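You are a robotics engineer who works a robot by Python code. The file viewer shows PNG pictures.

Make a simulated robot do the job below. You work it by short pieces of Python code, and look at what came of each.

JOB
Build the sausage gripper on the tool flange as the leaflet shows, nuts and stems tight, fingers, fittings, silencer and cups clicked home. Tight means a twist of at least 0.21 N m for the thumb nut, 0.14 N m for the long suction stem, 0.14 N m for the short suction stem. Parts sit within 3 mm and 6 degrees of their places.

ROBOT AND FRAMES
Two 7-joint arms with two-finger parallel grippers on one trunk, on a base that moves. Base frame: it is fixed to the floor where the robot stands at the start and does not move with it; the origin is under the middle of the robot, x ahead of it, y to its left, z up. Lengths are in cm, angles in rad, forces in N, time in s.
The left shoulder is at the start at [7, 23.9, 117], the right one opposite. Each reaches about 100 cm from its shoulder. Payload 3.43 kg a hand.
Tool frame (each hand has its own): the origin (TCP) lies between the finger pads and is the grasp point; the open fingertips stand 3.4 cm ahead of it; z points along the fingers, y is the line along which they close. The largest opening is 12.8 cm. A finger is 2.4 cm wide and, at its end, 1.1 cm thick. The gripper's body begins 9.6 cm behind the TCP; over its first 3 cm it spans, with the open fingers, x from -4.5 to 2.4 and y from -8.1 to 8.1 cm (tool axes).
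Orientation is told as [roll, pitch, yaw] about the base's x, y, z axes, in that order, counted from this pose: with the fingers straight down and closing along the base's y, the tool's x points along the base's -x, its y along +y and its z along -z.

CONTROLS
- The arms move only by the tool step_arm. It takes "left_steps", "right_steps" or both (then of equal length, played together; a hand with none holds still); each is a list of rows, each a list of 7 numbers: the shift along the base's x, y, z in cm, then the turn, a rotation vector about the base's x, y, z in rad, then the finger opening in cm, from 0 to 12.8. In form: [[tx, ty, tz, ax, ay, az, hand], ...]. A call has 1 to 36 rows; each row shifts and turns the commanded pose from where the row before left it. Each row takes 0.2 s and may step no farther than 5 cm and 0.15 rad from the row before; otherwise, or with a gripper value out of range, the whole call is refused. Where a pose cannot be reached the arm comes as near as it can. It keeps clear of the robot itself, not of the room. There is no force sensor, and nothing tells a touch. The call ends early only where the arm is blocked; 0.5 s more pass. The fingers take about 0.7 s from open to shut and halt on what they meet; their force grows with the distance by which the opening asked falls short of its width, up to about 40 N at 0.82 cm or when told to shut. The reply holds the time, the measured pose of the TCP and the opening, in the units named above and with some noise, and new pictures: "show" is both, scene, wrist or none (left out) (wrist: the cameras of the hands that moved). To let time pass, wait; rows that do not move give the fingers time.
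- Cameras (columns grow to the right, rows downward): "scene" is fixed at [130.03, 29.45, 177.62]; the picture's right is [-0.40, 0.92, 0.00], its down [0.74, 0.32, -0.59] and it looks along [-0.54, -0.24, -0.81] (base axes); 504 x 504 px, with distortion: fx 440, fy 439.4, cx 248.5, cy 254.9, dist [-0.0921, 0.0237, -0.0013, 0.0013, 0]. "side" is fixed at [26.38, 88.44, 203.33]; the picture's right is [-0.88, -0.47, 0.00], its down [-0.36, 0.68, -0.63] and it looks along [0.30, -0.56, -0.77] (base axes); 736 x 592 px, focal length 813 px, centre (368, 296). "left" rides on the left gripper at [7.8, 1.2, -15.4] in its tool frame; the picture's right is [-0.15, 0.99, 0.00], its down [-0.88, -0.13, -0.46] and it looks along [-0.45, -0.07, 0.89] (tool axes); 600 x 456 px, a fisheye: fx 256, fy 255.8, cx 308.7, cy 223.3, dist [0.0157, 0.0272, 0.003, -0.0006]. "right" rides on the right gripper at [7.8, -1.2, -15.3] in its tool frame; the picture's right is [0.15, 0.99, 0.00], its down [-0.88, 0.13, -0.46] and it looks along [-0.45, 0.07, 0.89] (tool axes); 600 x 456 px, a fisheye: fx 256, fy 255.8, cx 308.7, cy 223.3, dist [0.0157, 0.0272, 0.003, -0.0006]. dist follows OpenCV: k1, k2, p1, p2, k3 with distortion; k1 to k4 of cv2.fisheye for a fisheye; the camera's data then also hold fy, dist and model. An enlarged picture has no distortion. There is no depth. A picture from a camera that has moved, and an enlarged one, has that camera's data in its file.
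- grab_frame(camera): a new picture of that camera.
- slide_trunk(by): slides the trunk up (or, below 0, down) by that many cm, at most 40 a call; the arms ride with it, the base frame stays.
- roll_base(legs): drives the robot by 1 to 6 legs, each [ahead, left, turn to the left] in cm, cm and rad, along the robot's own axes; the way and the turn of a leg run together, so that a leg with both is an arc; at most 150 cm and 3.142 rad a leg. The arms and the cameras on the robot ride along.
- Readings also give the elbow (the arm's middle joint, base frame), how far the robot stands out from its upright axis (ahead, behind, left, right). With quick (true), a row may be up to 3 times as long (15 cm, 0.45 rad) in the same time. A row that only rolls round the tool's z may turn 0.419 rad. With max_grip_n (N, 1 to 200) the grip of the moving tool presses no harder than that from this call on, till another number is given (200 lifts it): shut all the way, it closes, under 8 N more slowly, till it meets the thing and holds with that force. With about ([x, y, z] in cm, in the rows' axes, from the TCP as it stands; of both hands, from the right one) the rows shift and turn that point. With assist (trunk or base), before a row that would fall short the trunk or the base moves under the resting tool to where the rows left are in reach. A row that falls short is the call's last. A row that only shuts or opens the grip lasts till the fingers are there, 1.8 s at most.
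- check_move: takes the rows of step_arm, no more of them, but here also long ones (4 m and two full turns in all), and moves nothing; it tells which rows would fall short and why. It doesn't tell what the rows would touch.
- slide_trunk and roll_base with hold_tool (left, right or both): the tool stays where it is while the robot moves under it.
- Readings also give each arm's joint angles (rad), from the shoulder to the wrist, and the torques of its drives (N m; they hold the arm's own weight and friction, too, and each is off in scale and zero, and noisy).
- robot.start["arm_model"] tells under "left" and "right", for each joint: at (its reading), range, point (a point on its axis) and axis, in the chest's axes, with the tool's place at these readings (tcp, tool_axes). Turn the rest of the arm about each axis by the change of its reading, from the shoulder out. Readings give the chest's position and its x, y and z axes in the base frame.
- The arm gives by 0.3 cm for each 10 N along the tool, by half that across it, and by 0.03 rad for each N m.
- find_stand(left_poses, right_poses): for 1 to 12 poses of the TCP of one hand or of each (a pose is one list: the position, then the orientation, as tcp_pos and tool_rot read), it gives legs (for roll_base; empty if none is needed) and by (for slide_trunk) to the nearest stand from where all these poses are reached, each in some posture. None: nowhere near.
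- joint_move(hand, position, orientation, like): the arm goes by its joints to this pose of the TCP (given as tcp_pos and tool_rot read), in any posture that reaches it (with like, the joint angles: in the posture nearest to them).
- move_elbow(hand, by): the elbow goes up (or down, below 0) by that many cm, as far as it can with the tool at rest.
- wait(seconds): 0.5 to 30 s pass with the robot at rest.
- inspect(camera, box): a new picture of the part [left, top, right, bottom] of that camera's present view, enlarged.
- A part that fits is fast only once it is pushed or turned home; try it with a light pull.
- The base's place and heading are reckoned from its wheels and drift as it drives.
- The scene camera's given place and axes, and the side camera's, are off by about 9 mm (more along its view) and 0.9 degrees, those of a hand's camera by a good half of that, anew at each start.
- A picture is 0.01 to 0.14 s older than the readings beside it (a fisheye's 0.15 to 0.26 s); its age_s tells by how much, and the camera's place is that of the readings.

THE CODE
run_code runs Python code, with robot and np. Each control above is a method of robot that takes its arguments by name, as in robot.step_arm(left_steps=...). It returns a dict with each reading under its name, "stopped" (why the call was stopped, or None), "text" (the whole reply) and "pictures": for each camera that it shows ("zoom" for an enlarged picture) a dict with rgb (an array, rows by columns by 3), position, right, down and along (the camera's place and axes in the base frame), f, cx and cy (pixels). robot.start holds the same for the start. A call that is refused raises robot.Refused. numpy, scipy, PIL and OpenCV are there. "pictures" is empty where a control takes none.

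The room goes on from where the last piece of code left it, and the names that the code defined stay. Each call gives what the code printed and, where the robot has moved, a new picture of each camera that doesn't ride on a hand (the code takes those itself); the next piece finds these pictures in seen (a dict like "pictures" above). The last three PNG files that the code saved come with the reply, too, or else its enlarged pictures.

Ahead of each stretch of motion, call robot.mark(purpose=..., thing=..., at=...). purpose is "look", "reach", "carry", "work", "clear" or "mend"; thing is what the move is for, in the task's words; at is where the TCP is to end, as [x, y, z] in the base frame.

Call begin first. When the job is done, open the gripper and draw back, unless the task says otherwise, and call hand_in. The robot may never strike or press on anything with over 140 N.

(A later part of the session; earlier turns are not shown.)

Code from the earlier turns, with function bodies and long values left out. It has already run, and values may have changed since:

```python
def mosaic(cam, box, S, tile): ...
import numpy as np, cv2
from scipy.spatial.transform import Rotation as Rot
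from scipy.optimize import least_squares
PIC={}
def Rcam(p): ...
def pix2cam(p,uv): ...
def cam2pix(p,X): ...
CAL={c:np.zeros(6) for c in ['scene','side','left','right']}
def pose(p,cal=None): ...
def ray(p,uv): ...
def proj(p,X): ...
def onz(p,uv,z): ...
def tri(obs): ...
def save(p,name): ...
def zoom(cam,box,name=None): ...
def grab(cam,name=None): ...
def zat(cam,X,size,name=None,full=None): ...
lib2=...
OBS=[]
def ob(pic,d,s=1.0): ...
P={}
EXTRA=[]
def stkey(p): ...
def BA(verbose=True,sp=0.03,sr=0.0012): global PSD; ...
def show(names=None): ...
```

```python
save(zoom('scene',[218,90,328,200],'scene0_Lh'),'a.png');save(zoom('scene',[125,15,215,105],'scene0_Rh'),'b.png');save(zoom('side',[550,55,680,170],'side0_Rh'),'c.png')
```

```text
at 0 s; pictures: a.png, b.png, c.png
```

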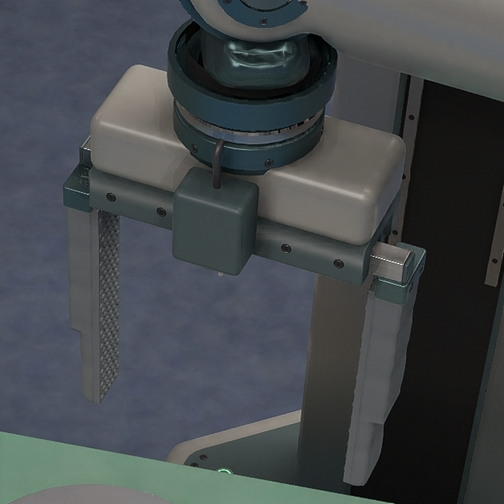

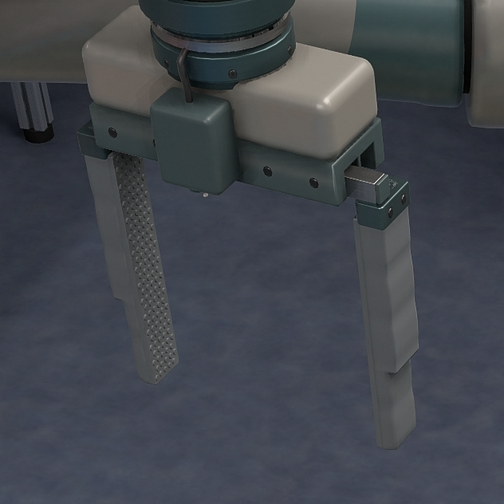

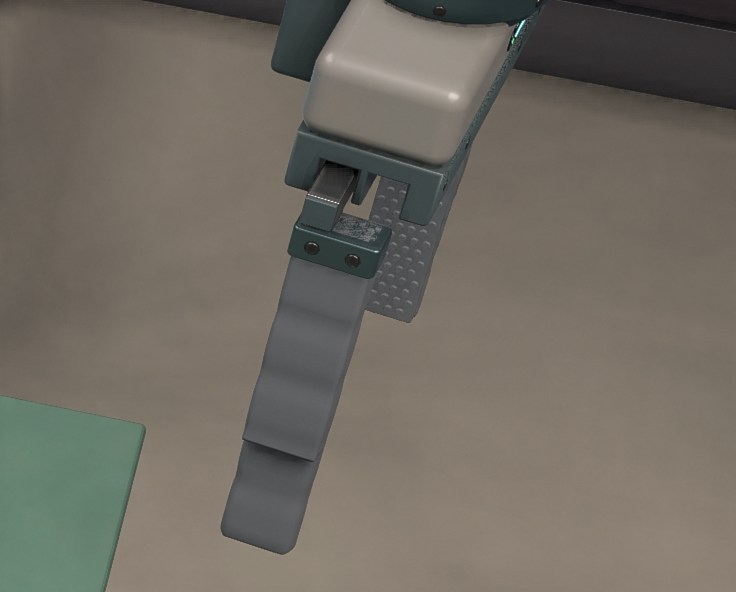

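```python
a=zoom('left',[190,190,260,260],'left0_fa');b=zoom('left',[375,170,445,240],'left0_fb');save(np.hstack([a['rgb'],b['rgb']]),'a.png')
a=zoom('right',[180,150,250,220],'right0_fa');b=zoom('right',[370,175,440,245],'right0_fb');save(np.hstack([a['rgb'],b['rgb']]),'b.png')
print(robot.start['left_tcp_pos'],robot.start['left_tool_rot'],robot.start['right_tcp_pos'],robot.start['right_tool_rot'])
r=robot.grab_frame(camera='left'); print(r.keys(), r['text'])
```

```text
[64.91, 5.88, 113.02] [0.001, 0.002, 0.0] [41.85, -31.36, 113.83] [0.0, 0.002, -0.001]
dict_keys(['stopped', 'text', 'taken', 'pictures']) taken
at 0 s; pictures: a.png, b.png
```

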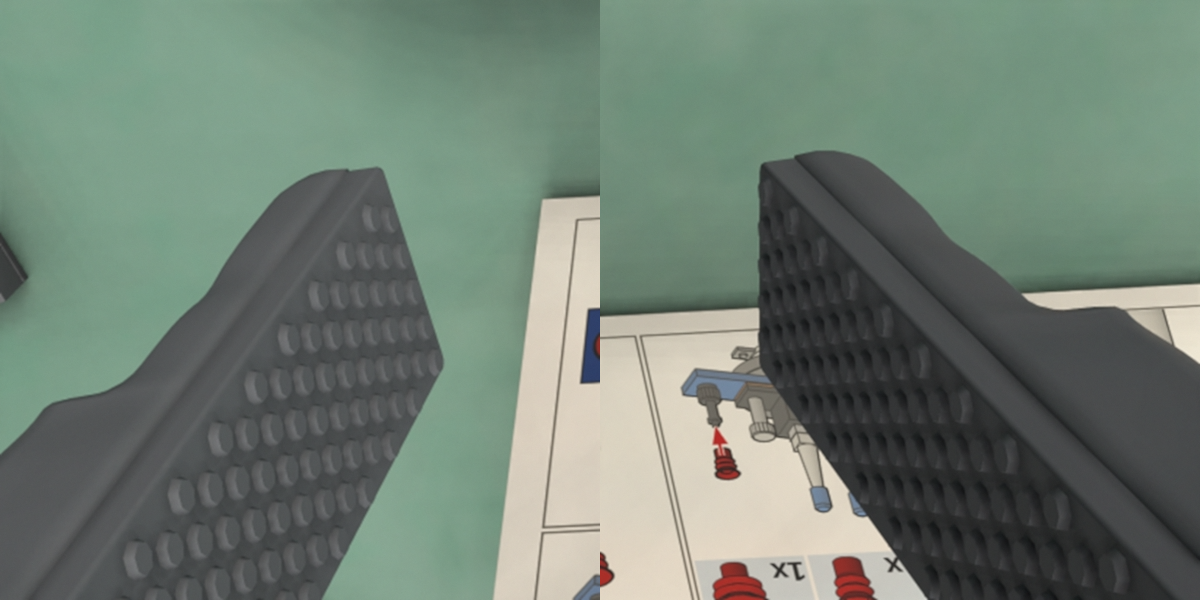

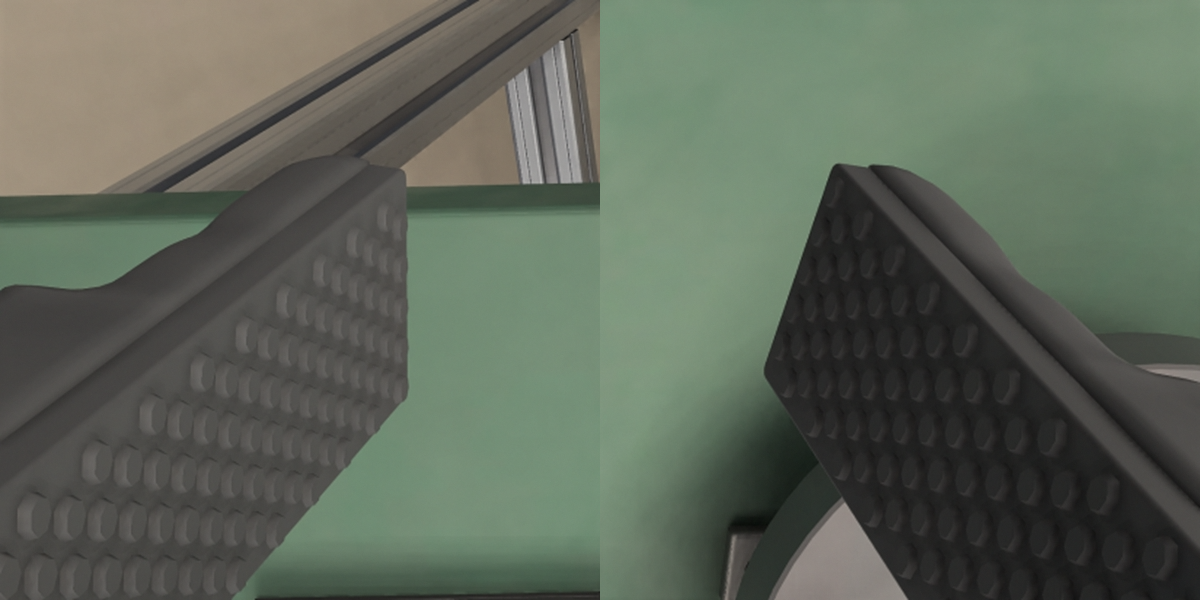

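```python
R0T=np.diag([-1.,1,-1])
def Rtool(rpy): return Rot.from_euler('xyz',rpy).as_matrix()@R0T
for i in range(3):
    r=robot.wait(seconds=0.5)
    for h in ['left','right']:
        p=grab(h); R=Rtool(r[h+'_tool_rot']); t=np.array(r[h+'_tcp_pos'])
        print(h,t,r[h+'_tool_rot'],p['position'],R.T@(p['position']-t),(R.T@Rcam(p)).T.ravel().round(4))
print(r['text'])
```

```text
left [ 64.87   5.9  113.02] [0.001, 0.002, 0.0] [ 57.37   7.08 128.47] [  7.531   1.195 -15.434] [-0.147  0.989 -0.001 -0.88  -0.131 -0.457 -0.452 -0.067  0.89 ]
right [ 41.8  -31.33 113.82] [0.002, 0.002, -0.001] [ 33.94 -32.54 129.11] [  7.889  -1.187 -15.277] [ 0.147  0.989 -0.    -0.881  0.131 -0.455 -0.45   0.067  0.89 ]
left [ 64.87   5.91 113.03] [0.001, 0.002, 0.0] [ 57.37   7.09 128.48] [  7.531   1.195 -15.434] [-0.147  0.989 -0.001 -0.88  -0.131 -0.457 -0.452 -0.067  0.89 ]
right [ 41.8  -31.34 113.82] [0.002, 0.002, -0.001] [ 33.95 -32.54 129.11] [  7.879  -1.177 -15.277] [ 0.147  0.989 -0.    -0.881  0.131 -0.455 -0.45   0.067  0.891]
left [ 64.87   5.91 113.03] [0.001, 0.002, 0.0] [ 57.37   7.09 128.48] [  7.531   1.195 -15.434] [-0.147  0.989 -0.001 -0.88  -0.131 -0.457 -0.452 -0.067  0.89 ]
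right [ 41.8  -31.33 113.82] [0.002, 0.002, -0.001] [ 33.95 -32.54 129.11] [  7.879  -1.187 -15.277] [ 0.147  0.989 -0.    -0.881  0.131 -0.455 -0.45   0.067  0.891]
time: 1.5
left_tcp_pos: [64.87, 5.91, 113.03]
left_tool_rot: [0.001, 0.002, 0.0]
left_grip_width: 12.83
left_joint angles: [1.759, 0.297, -1.321, 1.386, -1.445, 1.901, -2.009]
left_joint torques: [28.15, 1.08, 6.37, -1.38, -0.24, -0.06, 0.25]
left_elbow: [48.24, 33.39, 125.65]
right_tcp_pos: [41.8, -31.33, 113.82]
right_tool_rot: [0.002, 0.002, -0.001]
right_grip_width: 12.79
right_joint angles: [1.714, 1.035, -1.063, 2.22, -1.098, 2.009, -1.829]
right_joint torques: [16.74, -2.99, 8.84, -3.29, 0.12, 0.3, 0.18]
right_elbow: [31.04, -59.17, 121.84]
trunk travel left (down, up): [-65.0, 29.0]
robot x, y, heading: [-0.08, -0.18, -0.002]
stands out: [70.2, 29.9, 41.3, 67.4]
chest position: [0.53, -0.2, 116.91]
chest axes: [[1.0, 0.0, -0.0041], [0.0, 1.0, 0.0012], [0.0041, -0.0012, 1.0]]
at 2 s; pictures: scene, side
```

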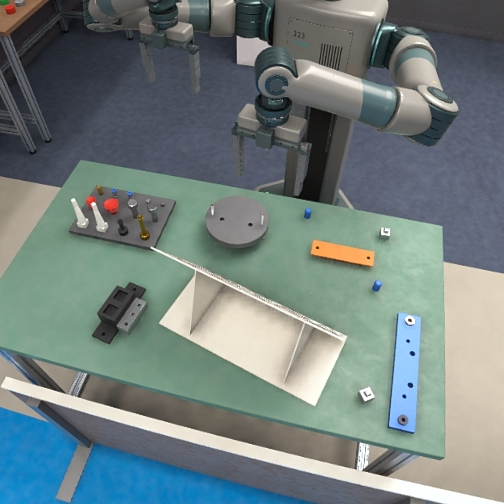

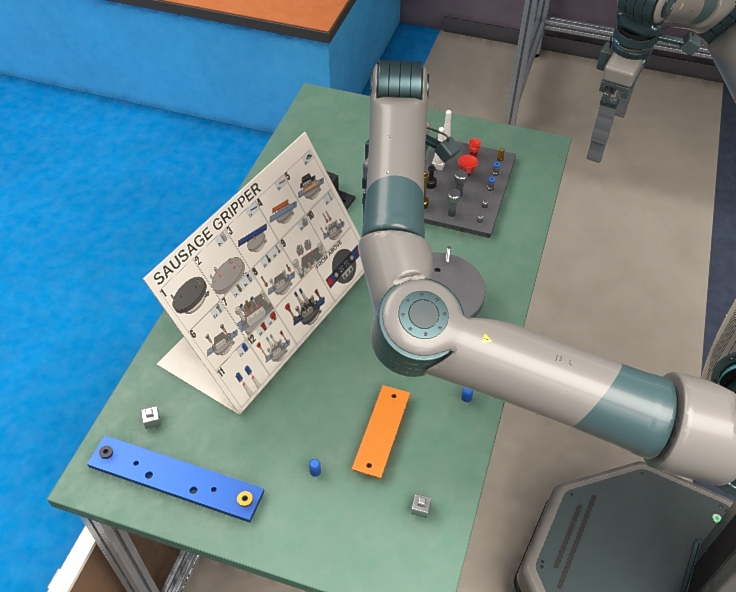

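```python
lib3=r'''
R0T=np.diag([-1.,1,-1])
def Rtool(rpy): return Rot.from_euler('xyz',rpy).as_matrix()@R0T
def orth(M):
    U,_,Vt=np.linalg.svd(M); return U@Vt
TC={'left':(np.array([7.531,1.195,-15.434]),orth(np.array([[-0.147,0.989,-0.001],[-0.88,-0.131,-0.457],[-0.452,-0.067,0.89]]).T)),
    'right':(np.array([7.882,-1.184,-15.277]),orth(np.array([[0.147,0.989,0],[-0.881,0.131,-0.455],[-0.45,0.067,0.8905]]).T))}
def toolof(p):
    t,Rc=TC[p['cam']]; R=Rcam(p)@Rc.T; return np.array(p['position'])-R@t,R
TOBS=[]  # (picture, hand picture at same time, sx, sy, width, u, v, sigma)
G=np.array([1.2,0.05,3.4])
def BA(verbose=True,sp=0.03,sr=0.001):
    global PSD,G
    cnt={}
    for o in OBS: cnt.setdefault(o[0],set()).add(stkey(PIC[o[1]]))
    names=[n for n in cnt if len(cnt[n])>1]
    obs=[o for o in OBS if o[0] in names]
    for n in names:
        if n not in P: P[n]=tri([(o[1],(o[2],o[3])) for o in obs if o[0]==n])[0]
    cams=list(CAL); sts=sorted({stkey(PIC[o[1]]) for o in obs if PIC[o[1]]['cam'] in('left','right')})
    ns=len(sts)
    allo=[(o[1],o[2],o[3],o[4]) for o in obs]+[(o[0],o[5],o[6],o[7]) for o in TOBS]
    ci=np.array([cams.index(PIC[o[0]]['cam']) for o in allo]); pi=np.array([names.index(o[0]) for o in obs])
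    si=np.array([sts.index(stkey(PIC[o[1]])) if PIC[o[1]]['cam'] in('left','right') else ns for o in obs]+[ns]*len(TOBS))
    D=np.array([pix2cam(PIC[o[0]],o[1:3])[0] for o in allo]); R0=np.array([Rcam(PIC[o[0]]) for o in allo]); O0=np.array([PIC[o[0]]['position'] for o in allo],float)
    W=np.array([PIC[o[0]]['f']/o[3] for o in allo])
    Tt=np.array([toolof(PIC[o[1]])[0] for o in TOBS]);TR=np.array([toolof(PIC[o[1]])[1] for o in TOBS]);TS=np.array([o[2:5] for o in TOBS],float)
    E1=np.cross([0,1,0],D);E1/=np.linalg.norm(E1,axis=1)[:,None];E2=np.cross(D,E1)
    pri=np.array([[.7,.7,1.5,.012,.012,.012]]*2+[[.5,.5,.6,.008,.008,.008]]*2)
    def unpack(x): return x[:24].reshape(4,6),x[24:27],x[27:27+6*ns].reshape(ns,6),x[27+6*ns:].reshape(-1,3)
    def f(x):
        C,g,S,X=unpack(x); c=C[ci]+np.vstack([S,np.zeros(6)])[si]
        q=np.c_[TS[:,0]*g[0],TS[:,1]*(TS[:,2]/2+g[1]),np.full(len(TS),g[2])]
        XX=np.vstack([X[pi],Tt+np.einsum('nij,nj->ni',TR,q)])
        v=np.einsum('nji,nj->ni',R0,XX-O0)-c[:,:3]
        v=Rot.from_rotvec(c[:,3:]).inv().apply(v); v/=np.linalg.norm(v,axis=1)[:,None]
        r=np.c_[(v*E1).sum(1)*W,(v*E2).sum(1)*W].ravel()
        PP=dict(zip(names,X)); ex=[np.atleast_1d(e(PP)) for e in EXTRA]
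        return np.concatenate([r,(C/pri).ravel(),(g-[1.2,0.05,3.4])/[.1,.08,.08],(S/[sp,sp,sp,sr,sr,sr]).ravel()]+ex)
    S0=np.zeros((ns,6))
    for p in PIC.values():
        if 'adj' in p and stkey(p) in sts: S0[sts.index(stkey(p))]=p['adj']
    x0=np.concatenate([np.concatenate([CAL[c] for c in cams]),G,S0.ravel(),np.concatenate([P[n] for n in names])])
    s=least_squares(f,x0,x_scale='jac',loss='soft_l1',f_scale=2.5,max_nfev=30)
    C,G,S,X=unpack(s.x)
    for c,v in zip(cams,C): CAL[c]=v.copy()
    for n,v in zip(names,X): P[n]=v.copy()
    for p in PIC.values():
        if stkey(p) in sts: p['adj']=S[sts.index(stkey(p))].copy()
    r=s.fun[:2*len(allo)].reshape(-1,2)
    cov=np.linalg.pinv(s.jac.T@s.jac); sd=np.sqrt(np.diag(cov))
    Cs,gs,_,Xs=unpack(sd); PSD=dict(zip(names,Xs))
    if verbose:
        k=np.array([1,1,1,1000,1000,1000])
        print('rms',np.sqrt((r**2).mean()).round(2),'n',len(obs),'station rms',np.sqrt((S**2).mean(0))*k,'G',G,gs)
        for c,v,e in zip(cams,C,Cs): print(c,v*k,'+-',e*k)
        for o,e in zip(obs+TOBS,r):
            if np.linalg.norm(e)>2.5: print('  big',o[:4],e)
def level(ns,s=0.01):
    ns=ns.split(); EXTRA.append(lambda Q:(np.array([Q[n][2] for n in ns])-np.mean([Q[n][2] for n in ns]))/s)
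'''
open('lib3.py','w').write(lib3); exec(lib3)
for pic,hp,sx,sy,u,v,s in [('left0_fa','left0',1,-1,382,166,2),('left0_fa','left0',-1,-1,443,370,3),('left0_fb','left0',1,1,161.5,163,2),('left0_fb','left0',-1,1,161,366,3),
 ('right0_fa','right0',1,-1,405,169,2),('right0_fa','right0',-1,-1,407,397,3),('right0_fb','right0',1,1,235.5,162.5,2),('right0_fb','right0',-1,1,163.5,373,3),
 ('scene0_Lh','left0',-1,-1,99,405,2),('scene0_Lh','left0',1,-1,117,375,2),('scene0_Lh','left0',-1,1,344,482,2),('scene0_Rh','right0',-1,-1,157,386,2),('scene0_Rh','right0',1,-1,178.5,365,2),('scene0_Rh','right0',-1,1,379,447,2),('side0_Rh','right0',1,-1,412,323,2)]:
    TOBS.append((pic,hp,sx,sy,12.8,u,v,s))
level('hR hL');level('g1 g2 gA gB gC gD',0.02);level('tipA tipB',0.02);level('b1 b2 b3 b4');level('jawA jawB',0.02);level('trA trB',0.02);level('n1 n2',0.02)
BA(); show()
```

```text
rms 0.34 n 124 station rms [0.006 0.002 0.003 0.117 0.227 0.188] G [1.185 0.097 3.382] [0.012 0.024 0.079]
scene [-0.513  0.418 -2.158 -0.142  9.275 -8.443] +- [0.208 0.242 0.214 2.261 1.889 1.57 ]
side [ 0.271 -0.121  0.339  0.636  2.96  -4.136] +- [0.289 0.301 0.265 2.089 1.948 1.338]
left [ -0.304  -0.734   0.162   1.88  -13.685   1.646] +- [0.045 0.067 0.1   2.772 1.936 1.315]
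right [-0.108  0.76   1.608 -7.007 -5.845 -6.745] +- [0.042 0.061 0.1   2.467 1.893 1.351]
hR [61.826 -7.847 87.585] [0.059 0.051 0.11 ]
hL [60.422 -0.004 87.585] [0.066 0.054 0.111]
sR [ 61.171 -10.974  91.354] [0.053 0.046 0.106]
sL [58.737  2.723 91.421] [0.06  0.052 0.129]
g1 [57.42  18.742 83.678] [0.078 0.076 0.127]
g2 [54.977 32.499 83.681] [0.088 0.096 0.128]
gA [55.24  16.863 83.671] [0.077 0.074 0.127]
gB [52.266 33.54  83.674] [0.09  0.097 0.128]
gC [57.156 34.378 83.684] [0.09  0.099 0.128]
gD [60.131 17.732 83.672] [0.079 0.075 0.127]
tipB [62.496 36.808 84.957] [0.095 0.11  0.136]
tipA [46.432 12.154 84.96 ] [0.08  0.069 0.136]
yel [69.483 46.905 83.938] [0.106 0.122 0.151]
b1 [74.901 47.747 83.358] [0.11  0.124 0.145]
b2 [77.681 49.394 83.358] [0.113 0.128 0.145]
jawA [44.523 34.625 85.217] [0.093 0.1   0.139]
blk [94.128 50.734 83.944] [0.133 0.135 0.165]
b3 [85.549 50.618 83.358] [0.123 0.132 0.145]
b4 [88.704 49.892 83.358] [0.127 0.132 0.145]
jawB [91.845 41.81  85.219] [0.127 0.119 0.14 ]
d1 [ 61.08  -27.726  84.6  ] [0.074 0.074 0.133]
d2 [ 61.867 -32.159  84.581] [0.076 0.078 0.137]
f1 [ 62.851 -37.573  86.169] [0.077 0.083 0.138]
f2 [ 63.733 -42.485  86.173] [0.08  0.091 0.143]
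cupL [ 69.258 -39.451  87.068] [0.082 0.088 0.14 ]
cupS [ 70.381 -45.834  87.051] [0.087 0.099 0.147]
n1 [ 67.046 -26.678  89.327] [0.073 0.069 0.12 ]
n2 [ 68.09  -32.577  89.327] [0.076 0.077 0.12 ]
stL [ 73.386 -26.076  92.618] [0.097 0.12  0.173]
stS [ 74.562 -32.382  89.156] [0.084 0.115 0.157]
fi1 [ 75.763 -38.799  93.789] [0.083 0.122 0.154]
fi2 [ 76.799 -44.733  93.738] [0.087 0.133 0.161]
sil [ 64.597 -47.39   86.313] [0.084 0.101 0.148]
trA [ 57.679 -25.292  83.404] [0.074 0.069 0.131]
trB [ 62.204 -50.789  83.404] [0.087 0.109 0.132]
at 2 s; pictures: none, as the robot has not moved
```

```python
def hcat(ps,name):
    ims=[p['rgb'] if isinstance(p,dict) else p for p in ps]; H=max(i.shape[0] for i in ims)
    save(np.hstack([np.pad(i,((0,H-i.shape[0]),(0,0),(0,0))) for i in ims]),name)
def mmpx(p,X):
    if isinstance(p,str): p=PIC[p]
    o,R=pose(p); return 10*((np.array(X)-o)@R)[2]/p['f']
def onv(p,uv,xy):
    """point on the vertical through xy seen at uv -> z, lateral miss"""
    if isinstance(p,str): p=PIC[p]
    o,d=ray(p,uv);d=d[0];t=((np.array(xy[:2])-o[:2])@d[:2])/(d[:2]@d[:2]);X=o+t*d
    n=np.array([d[1],-d[0]])/np.linalg.norm(d[:2])
    return np.array([X[2],(X[:2]-xy[:2])@n])
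a=zoom('scene',[118,188,178,248],'s_t1');b=zoom('scene',[64,178,124,238],'s_t2')
save(cv2.resize(a['rgb'],None,fx=2,fy=2,interpolation=cv2.INTER_CUBIC),'a.png');save(cv2.resize(b['rgb'],None,fx=2,fy=2,interpolation=cv2.INTER_CUBIC),'b.png')
c=zoom('side',[440,135,530,230],'d_t1');save(cv2.resize(c['rgb'],None,fx=1.5,fy=1.5,interpolation=cv2.INTER_CUBIC),'c.png')
print(a['f'],b['f'],c['f'],mmpx(a,P['n1']),mmpx(b,P['cupL']),mmpx(c,P['f1']))
```

```text
3621.1 3536.2 5067.9 0.33289261964365235 0.35089478484173087 0.3389407622642806
at 2 s; pictures: a.png, b.png, c.png
```

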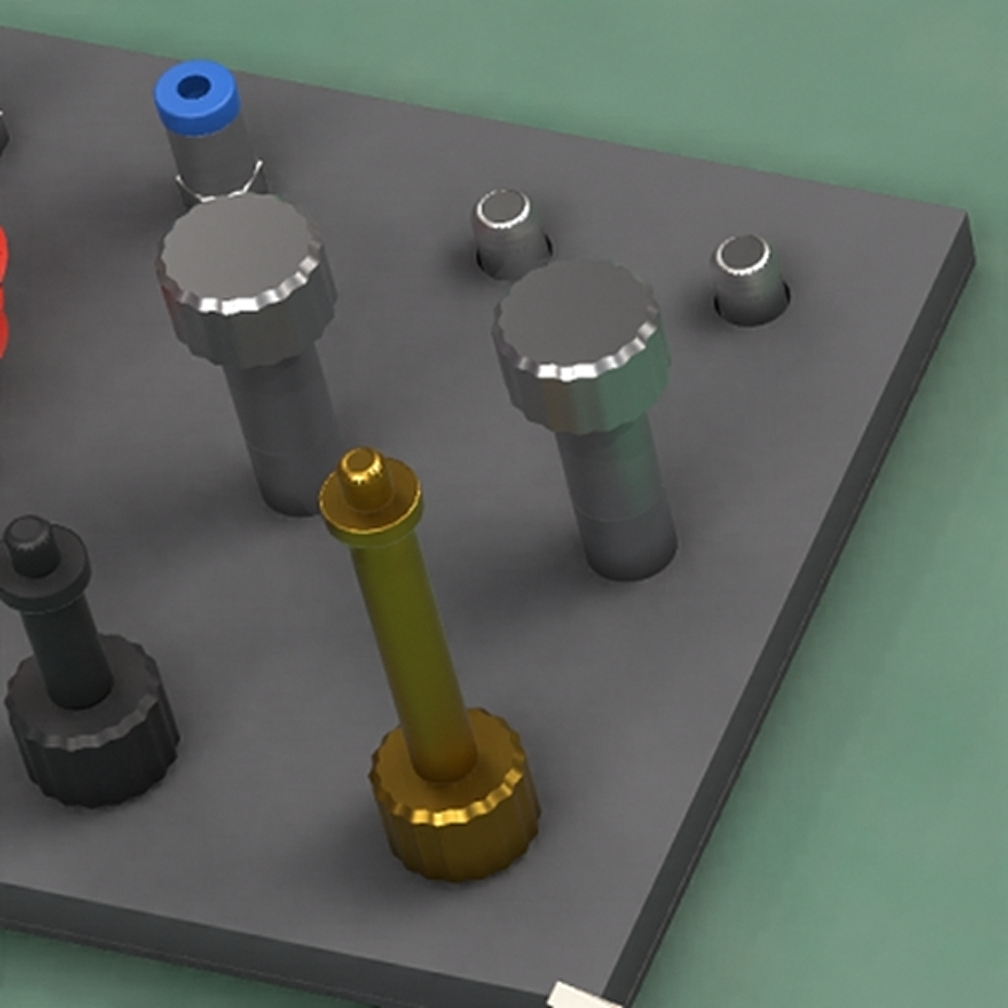

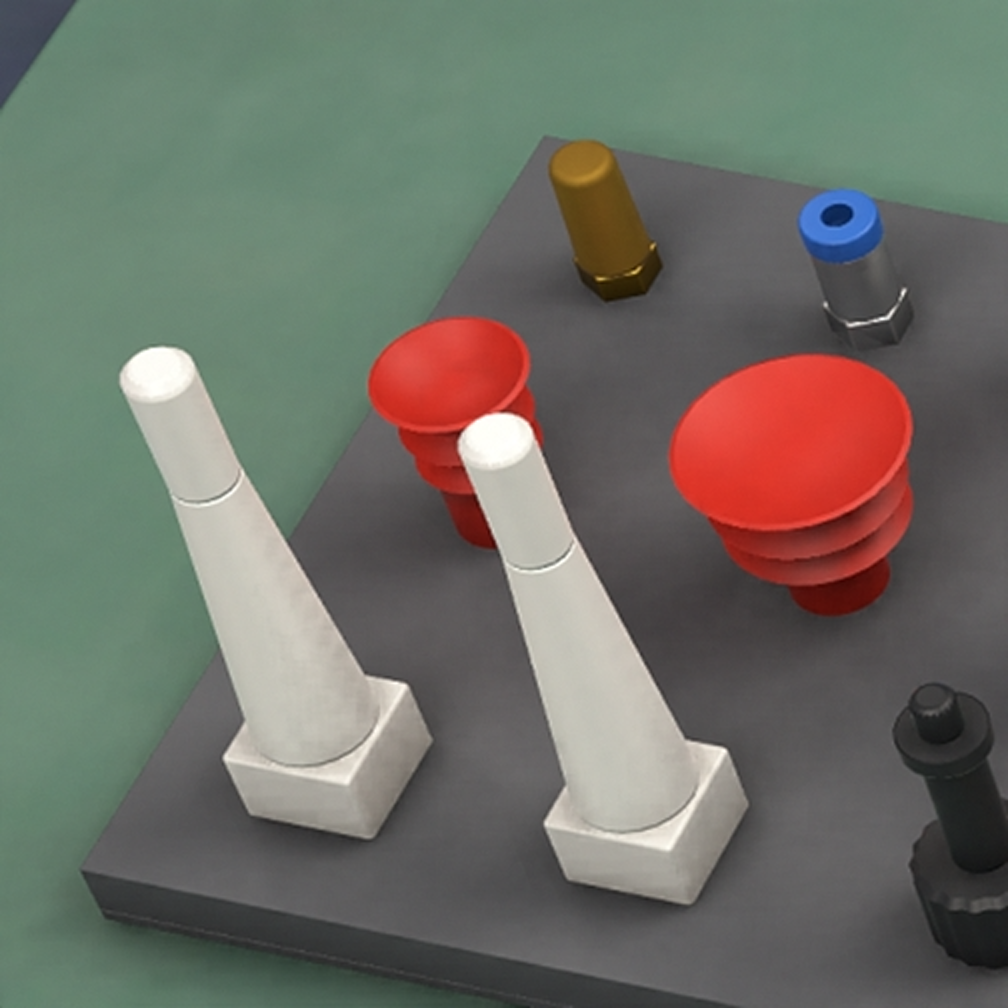

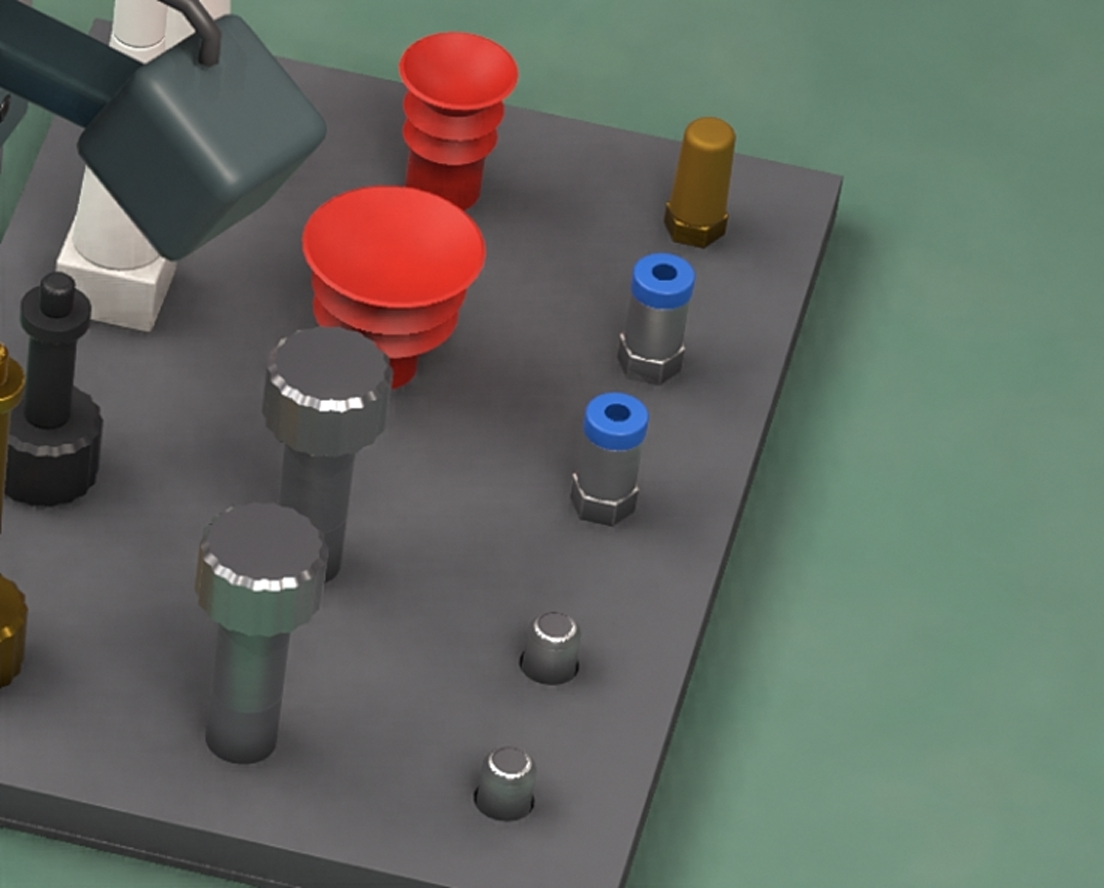

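```python
def dia(p,a,b,X):
    if isinstance(p,str): p=PIC[p]
    o,d=ray(p,[a,b]); return np.linalg.norm(d[0]-d[1])*np.linalg.norm(np.array(X)-o)
k=1.5
print('dowel',dia('d_t1',(481/k,772/k),(536/k,777/k),P['d1']),'tray hole',dia('d_t1',(474/k,796/k),(535/k,799/k),P['d1']))
print('flange hole',dia('side0_fl',(231,262),(274,263),P['hR']),dia('left0_fl',(224,418),(256,418),P['hR']),'stud',dia('side0_fl',(313,150),(338,153),P['sR']))
print('bar holes',dia('side0_bar',(420.5,407),(451,407),P['b2']),dia('side0_bar',(499.5,404),(522,404),P['b1']),'gasket',dia('side0_gas',(187.5,353),(209,353),P['g2']))
print('nut head',dia('d_t1',(198/k,560/k),(327/k,566/k),P['n1']),'shank',dia('d_t1',(212/k,690/k),(283/k,696/k),P['n1']))
print('fit',dia('d_t1',(585/k,416/k),(648/k,420/k),P['f1']),'sil',dia('d_t1',(679/k,165/k),(733/k,170/k),P['sil']))
print('cups',dia('d_t1',(302/k,242/k),(486/k,250/k),P['cupL']),dia('d_t1',(400/k,68/k),(518/k,74/k),P['cupS']),'neck',dia('d_t1',(407/k,175/k),(483/k,182/k),P['cupS']))
print('tray bottom',onv('side0_tray',(444,583),P['trA']))
bar=onz(PIC['side0_bar'],[(109.5,207),(696.5,402),(645,515.5),(45,311.5)],P['b1'][2]);print(bar,np.linalg.norm(bar-np.roll(bar,1,0),axis=1),onv('side0_bar',(645,527),bar[2]))
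# leaflet
for k_,v in [('TL',[('scene0',(347,337)),('side0',(143,278))]),('TR',[('scene0',(151,248)),('side0',(305,132))]),('BL',[('side0',(240,414)),('left0',(456,203))])]: print(k_,*tri(v))
zt=82.35
print('leaf foot',onz(PIC['scene0'],[(160,323),(317,405)],zt),onz(PIC['left0'],(252,212),zt))
b=PIC['scene0_body']
print('body foot',onz(b,[(75,416),(186,463),(311,406)],zt))
save(cv2.resize(b['rgb'],None,fx=2,fy=2,interpolation=cv2.INTER_CUBIC),'a.png')
save(zoom('left',[205,255,265,325],'left0_body'),'b.png')
save(zoom('side',[315,160,375,220],'side0_body'),'c.png')
```

```text
dowel 1.2031123565668387 tray hole 1.3302521673086545
flange hole 1.2311846828428905 1.1881122143432425 stud 0.7143265011412839
bar holes 1.2913504808898215 0.9578160150352013 gasket 0.9431522700832087
nut head 2.780672164440012 shank 1.5383224702639353
fit 1.4124907755179104 sil 1.2556398064398657
cups 4.188731967765281 2.746256446629728 neck 1.780430449661062
tray bottom [82.19  -0.027]
[[96.475 48.343 83.358]
 [67.869 43.877 83.358]
 [66.975 49.286 83.358]
 [95.575 53.801 83.358]] [ 5.532 28.952  5.482 28.955] [82.284 -0.118]
TL [ 93.859  32.757 109.247] [0.069 0.069]
TR [ 90.469  -9.164 108.376] [0.105 0.105]
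BL [79.177 34.014 83.009] [0.051 0.051]
leaf foot [[94.401 -9.24  82.35 ]
 [97.89  32.558 82.35 ]] [75.503 -8.046 82.35 ]
body foot [[104.581 -22.536  82.35 ]
 [104.474 -17.434  82.35 ]
 [100.448 -14.349  82.35 ]]
at 2 s; pictures: a.png, b.png, c.png
```

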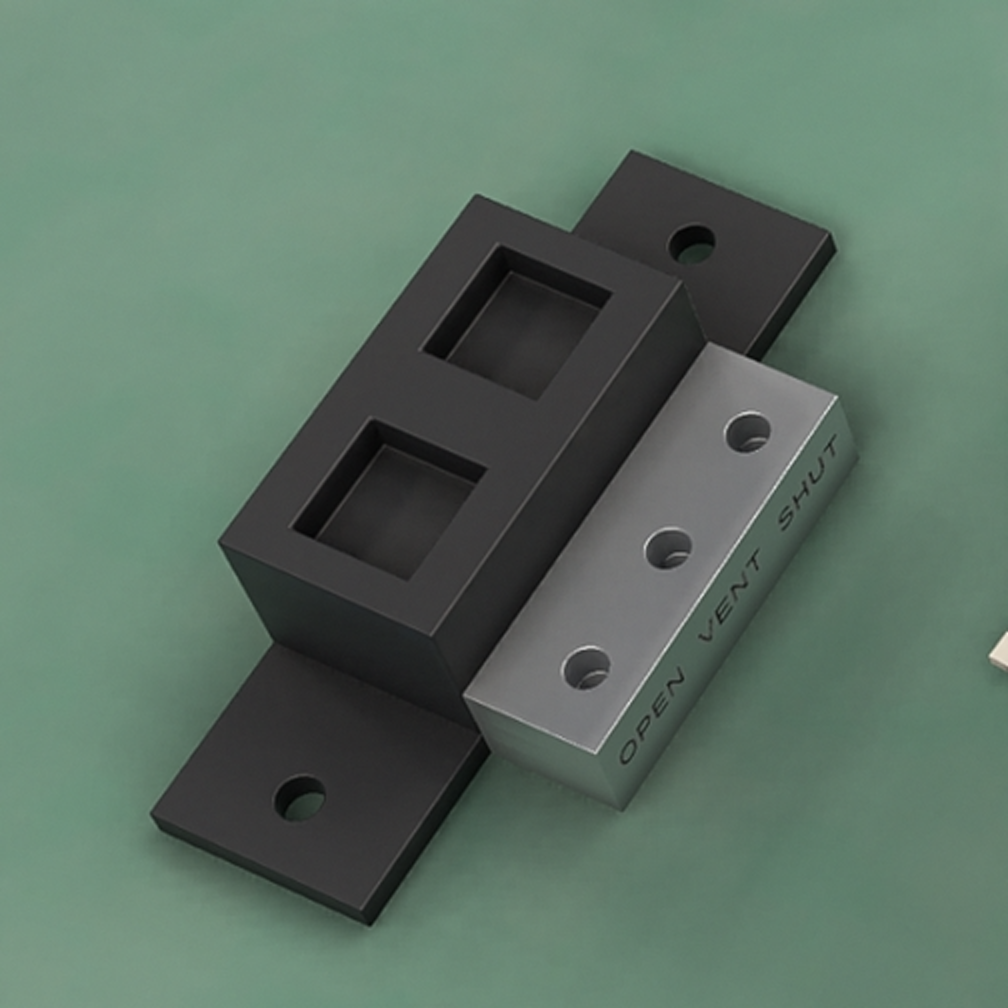

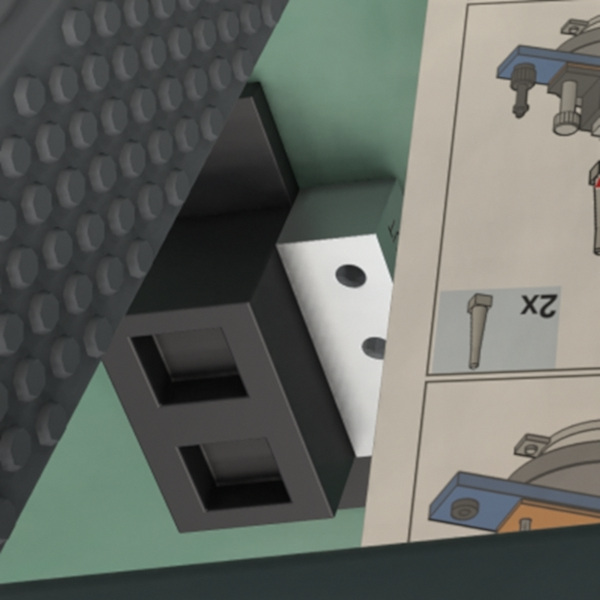

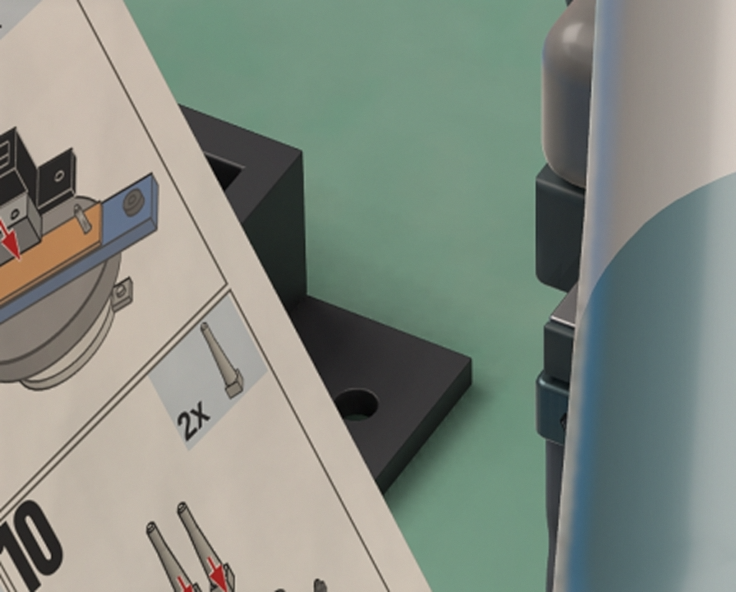

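```python
s2=lambda u,v:((u-0.5)/2,(v-0.5)/2)
ob('scene0_body',dict(B1=s2(476,194),B2=s2(680,279),B3=s2(432,636),B4=s2(219,542),E1=s2(632,150),E2=s2(832,232),m1=s2(747.5,431),bh1=s2(692,244),M1=s2(836,396),pk1=s2(498,243),pk2=s2(612,291),pk3=s2(289,527),pk4=s2(408,580)))
ob('left0_body',dict(B2=(250,302),B3=(335,517),B4=(180,532),m1=(350,275.7),M1=(377,235),pk1=(131,336),pk2=(226,327),pk3=(205,511),pk4=(291,502),E2=(254,96)),1.5)
ob('side0_body',dict(B1=(302.5,151),E1=(471.5,357.5),bh1=(354,404),pk1=(244,167)),1.5)
BA(); show('B1 B2 B3 B4 E1 E2 m1 bh1 M1 pk1 pk2 pk3 pk4')
b=PIC['scene0_body']
zt_=P['B1'][2];ze=P['E1'][2];zm=P['m1'][2]
print('ear',onz(b,[s2(632,150),s2(832,232),s2(364,907),s2(150,814),s2(692,244),s2(300,797)],ze))
print('mani',onz(b,[s2(836,396),s2(598,753),s2(465,697),s2(708,343),s2(747.5,431),s2(667,549),s2(587,667)],zm))
print('pock',onz(b,[s2(498,243),s2(612,291),s2(540,401),s2(422,350),s2(371,416),s2(487,467),s2(408,580),s2(289,527)],zt_))
print('pocket depth',onv(b,s2(514,271),P['pk1']),'bottom',onv(b,s2(625,812),onz(b,s2(598,753),zm)),onv(b,s2(372,926),onz(b,s2(364,907),ze)))
print('mani hole',dia(b,s2(643,543),s2(691,554),P['m1']),dia(b,s2(275,791),s2(326,803),P['bh1']+[14,0,0]))
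```

```text
rms 0.35 n 151 station rms [0.005 0.002 0.004 0.103 0.196 0.152] G [1.185 0.098 3.382] [0.012 0.023 0.079]
scene [-0.528  0.378 -2.203 -0.616  9.442 -8.33 ] +- [0.199 0.197 0.197 1.772 1.842 1.469]
side [ 0.242 -0.109  0.285  0.599  3.085 -4.287] +- [0.269 0.297 0.245 2.051 1.829 1.295]
left [ -0.296  -0.732   0.158   1.979 -14.044   1.474] +- [0.043 0.063 0.097 2.474 1.856 1.287]
right [-0.107  0.763  1.605 -6.858 -5.867 -6.804] +- [0.042 0.061 0.099 2.454 1.885 1.341]
B1 [ 91.56  -22.468  86.97 ] [0.086 0.082 0.136]
B2 [ 91.621 -17.558  87.045] [0.089 0.082 0.141]
B3 [100.326 -17.587  87.02 ] [0.099 0.088 0.152]
B4 [100.29  -22.509  86.998] [0.099 0.094 0.155]
E1 [ 87.464 -22.423  82.819] [0.085 0.084 0.137]
E2 [ 87.498 -17.452  82.853] [0.088 0.083 0.144]
m1 [ 93.065 -15.634  84.67 ] [0.093 0.083 0.145]
bh1 [ 88.972 -19.942  82.864] [0.087 0.083 0.137]
M1 [ 91.655 -14.412  84.694] [0.091 0.081 0.143]
pk1 [ 92.379 -21.375  87.025] [0.086 0.079 0.134]
pk2 [ 92.431 -18.59   87.062] [0.091 0.087 0.144]
pk3 [ 99.482 -21.437  87.044] [0.098 0.091 0.153]
pk4 [ 99.501 -18.705  87.023] [0.098 0.089 0.151]
ear [[ 87.466 -22.418  82.819]
 [ 87.484 -17.463  82.819]
 [104.353 -17.595  82.819]
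 [104.41  -22.534  82.819]
 [ 88.942 -19.985  82.819]
 [102.913 -20.077  82.819]]
mani [[ 91.644 -14.426  84.67 ]
 [100.342 -14.421  84.67 ]
 [100.38  -17.44   84.67 ]
 [ 91.644 -17.453  84.67 ]
 [ 93.068 -15.619  84.67 ]
 [ 96.01  -15.633  84.67 ]
 [ 98.862 -15.638  84.67 ]]
pock [[ 92.359 -21.409  86.97 ]
 [ 92.377 -18.705  86.97 ]
 [ 95.1   -18.604  86.97 ]
 [ 95.073 -21.381  86.97 ]
 [ 96.743 -21.437  86.97 ]
 [ 96.776 -18.719  86.97 ]
 [ 99.488 -18.706  86.97 ]
 [ 99.459 -21.464  86.97 ]]
pocket depth [85.894  0.064] bottom [82.092 -0.016] [82.011 -0.048]
mani hole 0.9625209750119825 0.9903130860702993
at 2 s; pictures: none, as the robot has not moved
```

```python
lib4=r'''
ST={}; CMD={}; LOG=[]
def upd(r):
    global LAST
    LAST=r
    for h in('left','right'):
        ST[h]=dict(p=np.array(r[h+'_tcp_pos'],float),R=Rtool(r[h+'_tool_rot']),rpy=np.array(r[h+'_tool_rot']),w=r[h+'_grip_width'],q=np.array(r[h+'_joint angles']),tau=np.array(r[h+'_joint torques']))
    return r
def RY(deg): return Rtool([0,0,np.radians(deg)])
def rows_for(start,wps,v=4.0,om=0.13,blend=3.0,ease=True,wdone=0.8):
    """start=(p,R,w); wps list of (p,R,w) (None keeps). Smooth rows."""
    K=[start]
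    for p,R,w in wps:
        K.append((K[-1][0] if p is None else np.array(p,float),K[-1][1] if R is None else (RY(R) if np.isscalar(R) else R),K[-1][2] if w is None else w))
    ps=[];cs=[0];rv=[]
    for a,b in zip(K[:-1],K[1:]):
        r=Rot.from_matrix(b[1]@a[1].T).as_rotvec(); rv.append(r)
        cs.append(cs[-1]+max(np.linalg.norm(b[0]-a[0])/v,np.linalg.norm(r)/om,1e-4))
    cs=np.array(cs);T=cs[-1];Pp=np.array([k[0] for k in K])
    lin=lambda s:np.array([np.interp(s,cs,Pp[:,i]) for i in range(3)])
    def pos(s):
        for i in range(1,len(K)-1):
            ta,tb=cs[i]-cs[i-1],cs[i+1]-cs[i]; la,lb=np.linalg.norm(Pp[i]-Pp[i-1]),np.linalg.norm(Pp[i+1]-Pp[i])
            da=min(0.5,blend/max(la,1e-6))*ta; db=min(0.5,blend/max(lb,1e-6))*tb
            if cs[i]-da<s<cs[i]+db:
                t=(s-cs[i]+da)/(da+db); return (1-t)**2*lin(cs[i]-da)+2*t*(1-t)*Pp[i]+t*t*lin(cs[i]+db)
        return lin(s)
    def rot(s):
        i=min(np.searchsorted(cs,s,side='right')-1,len(rv)-1); return Rot.from_rotvec(rv[i]*(s-cs[i])/(cs[i+1]-cs[i])).as_matrix()@K[i][1]
    n=max(1,int(np.ceil(T+(1.5 if ease and T>1 else 0)-1e-6)))
    while True:
        sp=np.ones(n)
        if ease and n>=3: sp[0]=0.5;sp[-1]=0.35
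        if ease and n>=5: sp[-2]=0.75
        S=np.r_[0,np.cumsum(sp)/sp.sum()*T]; rows=[]
        for a,b in zip(S[:-1],S[1:]):
            rows.append(np.r_[pos(b)-pos(a),Rot.from_matrix(rot(b)@rot(a).T).as_rotvec(),np.interp(b,cs,[k[2] for k in K])])
        rows=np.array(rows)
        if np.linalg.norm(rows[:,:3],axis=1).max()<4.95 and np.linalg.norm(rows[:,3:6],axis=1).max()<0.149: break
        n+=1
    return rows
def apply(h,rows):
    p,R,w=CMD[h]
    for r in rows: p=p+r[:3];R=Rot.from_rotvec(r[3:6]).as_matrix()@R;w=r[6]
    CMD[h]=(p,R,w)
def err(h):
    return ST[h]['p']-CMD[h][0],Rot.from_matrix(ST[h]['R']@CMD[h][1].T).as_rotvec()
def rep(h):
    s=ST[h];e=err(h); print(h,'p',s['p'],'rpy',s['rpy'][:2],round(np.degrees(s['rpy'][2]),2),'w',s['w'],'| err',e[0],e[1]*1000,'| q',s['q'].round(2),'tau',s['tau'])
def play(left=None,right=None,quiet=False,**kw):
    d={h:np.array(r,float) for h,r in(('left',left),('right',right)) if r is not None}
    n=max(len(r) for r in d.values())
    for h in d:
        if len(d[h])<n: d[h]=np.vstack([d[h],np.tile(np.r_[np.zeros(6),d[h][-1,6]],(n-len(d[h]),1))])
    for i in range(0,n,36):
        r=upd(robot.step_arm(**{h+'_steps':d[h][i:i+36].tolist() for h in d},**kw))
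        for h in d: apply(h,d[h][i:i+36])
        LOG.append((r['time'],{h:(CMD[h],ST[h]) for h in d}))
        if r['stopped']:
            print('STOPPED',r['stopped']); print(r['text']); break
    if not quiet:
        for h in d: rep(h)
    return r
def plan(h,wps,**kw): return rows_for(CMD[h],wps,**kw)
def go(h,wps,quiet=False,grip=None,**kw):
    return play(**{h:plan(h,wps,**kw)},quiet=quiet,**({'max_grip_n':grip} if grip else {}))
def chk(h,wps,**kw):
    rows=plan(h,wps,**kw)
    if len(rows)>36:
        K=CMD[h];rows=[]
        for p,R,w in wps:
            R=K[1] if R is None else (RY(R) if np.isscalar(R) else R); p=np.array(p,float)
            rows.append(np.r_[p-K[0],Rot.from_matrix(R@K[1].T).as_rotvec(),K[2]]);K=(p,R,K[2])
    return robot.check_move(**{h+'_steps':np.array(rows).tolist()})['text']
def mark(purpose,thing,at): robot.mark(purpose=purpose,thing=thing,at=[round(float(a),2) for a in at])
'''
open('lib4.py','w').write(lib4); exec(lib4)
upd(r)
for h in ST: CMD[h]=(ST[h]['p'].copy(),RY(0),12.8)
print(1,chk('right',[((61,-27.7,91),10,2.6),((61,-27.7,87),10,2.6),((61.8,-7.8,95),10,2.6),((60.4,0,91),10,2.6)]))
print(2,chk('right',[((96,-20,105),0,7),((96,-20,88),0,7),((90,-20,105),0,7),((60,-4,100),100,7),((60,-4,94),100,7)]))
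print(3,chk('left',[((70,40,108),9,8),((81.7,48.8,85.8),9,8),((70,40,100),-30,8),((60,-4,97),-80,8),((60,-4,91),-80,8)]))
print(4,chk('left',[((70,40,108),9,8),((91.8,41.8,100),45,8),((91.8,41.8,86.5),45,8)]))
```

```text
1 right hand would fall short: row 16, 17, 18 (row 16: the arm would meet the other arm; short by 2.2 cm and 0.0 rad; the last pose is in reach with the trunk moved by 10.0 cm; with assist the robot looks for a place from which the rows are in reach)
2 right hand would fall short: row 1, 2, 3, 4, 5 (row 1: joint 7 at its end (1 is at the shoulder); short by 13.8 cm and 0.0 rad; the last pose is in reach with the trunk moved by 5.0 cm; with assist the robot looks for a place from which the rows are in reach)
3 left hand would fall short: row 15, 16, 19, 20, 21 (row 15: joint 7 at its end (1 is at the shoulder); short by 1.8 cm and 0.0 rad; another posture of the arm reaches the last pose; with assist the robot looks for a place from which the rows are in reach)
4 left hand would fall short: row 13, 14, 15, 16 (row 13: the arm is stretched; short by 1.3 cm and 0.035 rad; no clear posture reaches the last pose from here; it does with the base 20.0 cm ahead and 0.0 to the left; with assist the robot looks for a place from which the rows are in reach)
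at 2 s; pictures: scene, side
```

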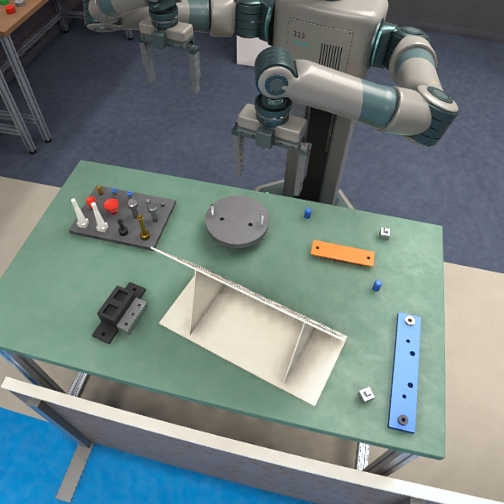

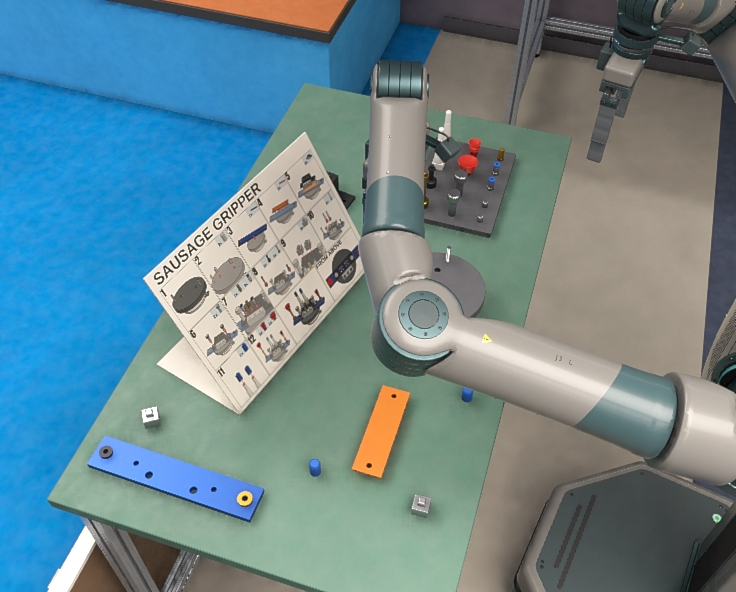

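```python
def chkl(h,wps,sh=(0,0,0),y0=None):
    K=CMD[h][0]; y=YAW[h] if y0 is None else y0; rows=[]
    for p,yw in wps:
        p=np.array(p,float)-sh; n=max(1,int(np.ceil(abs(yw-y)/120)))
        for i in range(n): rows.append(np.r_[(p-K)/n,0,0,np.radians(yw-y)/n,6])
        K=p;y=yw
    return robot.check_move(**{h+'_steps':np.array(rows).tolist()})['text']
YAW={'left':0,'right':0}
for sh in [(15,0,0),(15,0,6),(16,0,10)]:
    print(sh)
    print(' R1',chkl('right',[((61,-27.7,91),10),((61,-27.7,87),10),((61.8,-12,95),10)],sh))
    print(' R2',chkl('right',[((80,-25,105),-100),((96,-20,100),-180),((96,-20,88),-180),((96,-20,100),-180),((60,-20,100),-80)],sh))
    print(' L1',chkl('left',[((75,40,108),100),((81.7,48.8,85.8),189),((70,40,100),150),((60,-4,97),100),((60,-4,91),100)],sh))
    print(' L2',chkl('left',[((75,40,108),100),((91.8,41.8,100),130),((91.8,41.8,86.3),130),((70,40,100),100),((44.5,34.6,95),110),((44.5,34.6,86.3),110),((46.4,12.2,87),100),((60,-4,112),100)],sh))
print(robot.find_stand(left_poses=[[81.7,48.8,85.8,0,0,3.3-2*np.pi],[91.8,41.8,86.3,0,0,2.2],[44.5,34.6,86.3,0,0,1.9],[60,-4,91,0,0,1.75]],right_poses=[[96,-20,88,0,0,-3.14],[61,-27.7,87,0,0,0.17],[60,-4,91,0,0,0.17]])['text'])
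print('table front edge',onz(PIC['scene0'],[(81,161),(442,226)],82.25))
```

```text
(15, 0, 0)
 R1 every row is in reach
 R2 every row is in reach
 L1 every row is in reach
 L2 left hand would fall short: row 5, 6, 7, 8 (row 5: joint 4 at its end (1 is at the shoulder); short by 6.3 cm and 0.052 rad; another posture of the arm reaches the last pose; with assist the robot looks for a place from which the rows are in reach)
(15, 0, 6)
 R1 every row is in reach
 R2 every row is in reach
 L1 every row is in reach
 L2 left hand would fall short: row 5, 6, 7, 8 (row 5: joint 4 at its end (1 is at the shoulder); short by 6.3 cm and 0.052 rad; another posture of the arm reaches the last pose; with assist the robot looks for a place from which the rows are in reach)
(16, 0, 10)
 R1 every row is in reach
 R2 every row is in reach
 L1 every row is in reach
 L2 left hand would fall short: row 5, 6, 7, 8 (row 5: joint 4 at its end (1 is at the shoulder); short by 6.6 cm and 0.052 rad; another posture of the arm reaches the last pose; with assist the robot looks for a place from which the rows are in reach)
legs: [[37.5, -7.5, 0.0]]
by: 20.0
table front edge [[ 54.115 -63.251  82.25 ]
 [ 33.456  49.756  82.25 ]]
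at 2 s; pictures: scene, side
```

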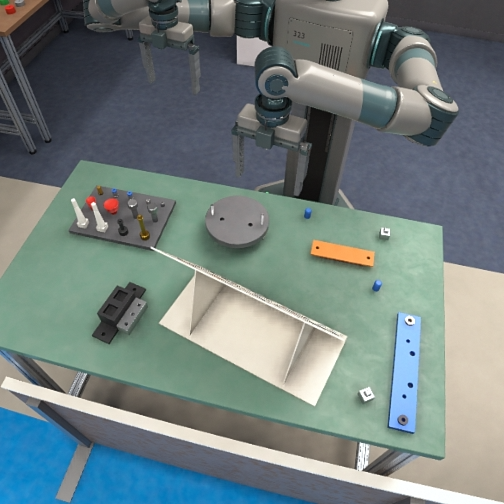

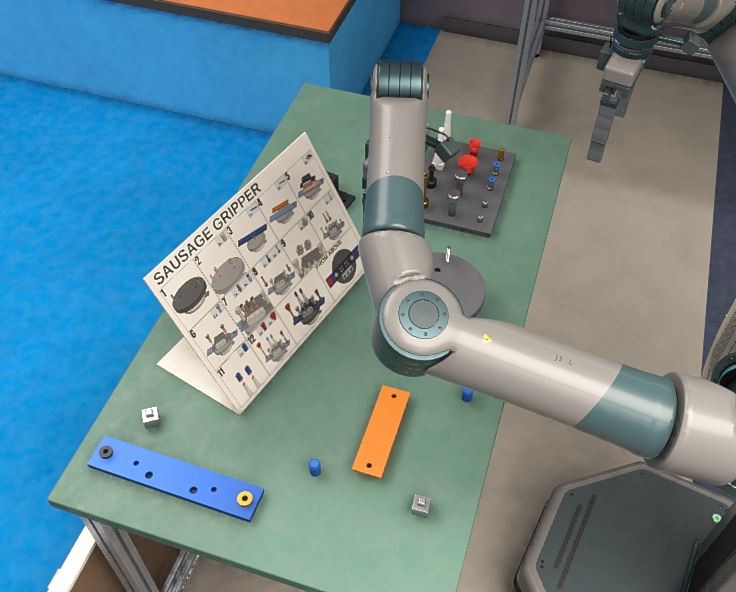

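```python
print('base front',onz(PIC['right0'],[(418,102),(372,97)],20),onz(PIC['right0'],[(418,102)],0))
mark('reach','dowel pins and bar',[56.8,-31.3,113.8])
r=upd(robot.roll_base(legs=[[15,0,0]])); print(r['text'])
for h in ST: CMD[h]=(ST[h]['p'].copy(),ST[h]['R'].copy(),12.8)
a=grab('left','left1');b=grab('right','right1');hcat([a,b],'a.png')
for h,p in(('left',a),('right',b)): print(toolof(p)[0]-ST[h]['p'])
```

```text
base front [[26.531 12.268 20.   ]
 [29.353 -7.953 20.   ]] [[24.891 20.545  0.   ]]
time: 3.8
left_tcp_pos: [79.75, 5.9, 112.99]
left_tool_rot: [0.001, 0.002, 0.0]
left_grip_width: 12.83
left_joint angles: [1.759, 0.297, -1.321, 1.386, -1.445, 1.901, -2.009]
left_joint torques: [27.47, 1.72, 7.37, -1.88, -0.37, -0.22, 0.02]
left_elbow: [62.9, 33.75, 125.59]
right_tcp_pos: [56.67, -31.3, 113.92]
right_tool_rot: [0.002, 0.002, 0.001]
right_grip_width: 12.79
right_joint angles: [1.714, 1.035, -1.063, 2.22, -1.098, 2.009, -1.831]
right_joint torques: [15.86, -2.58, 9.06, -3.16, -0.05, 0.33, 0.11]
right_elbow: [45.88, -59.45, 122.03]
trunk travel left (down, up): [-65.0, 29.0]
robot x, y, heading: [14.9, -0.09, 0.001]
stands out: [70.1, 29.9, 41.3, 67.4]
chest position: [15.37, -0.13, 116.93]
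chest axes: [[1.0, 0.001, -0.0037], [-0.001, 1.0, 0.0012], [0.0037, -0.0012, 1.0]]
[-0.238  0.013  0.164]
[0.09  0.057 0.081]
at 4 s; pictures: scene, side, a.png
```

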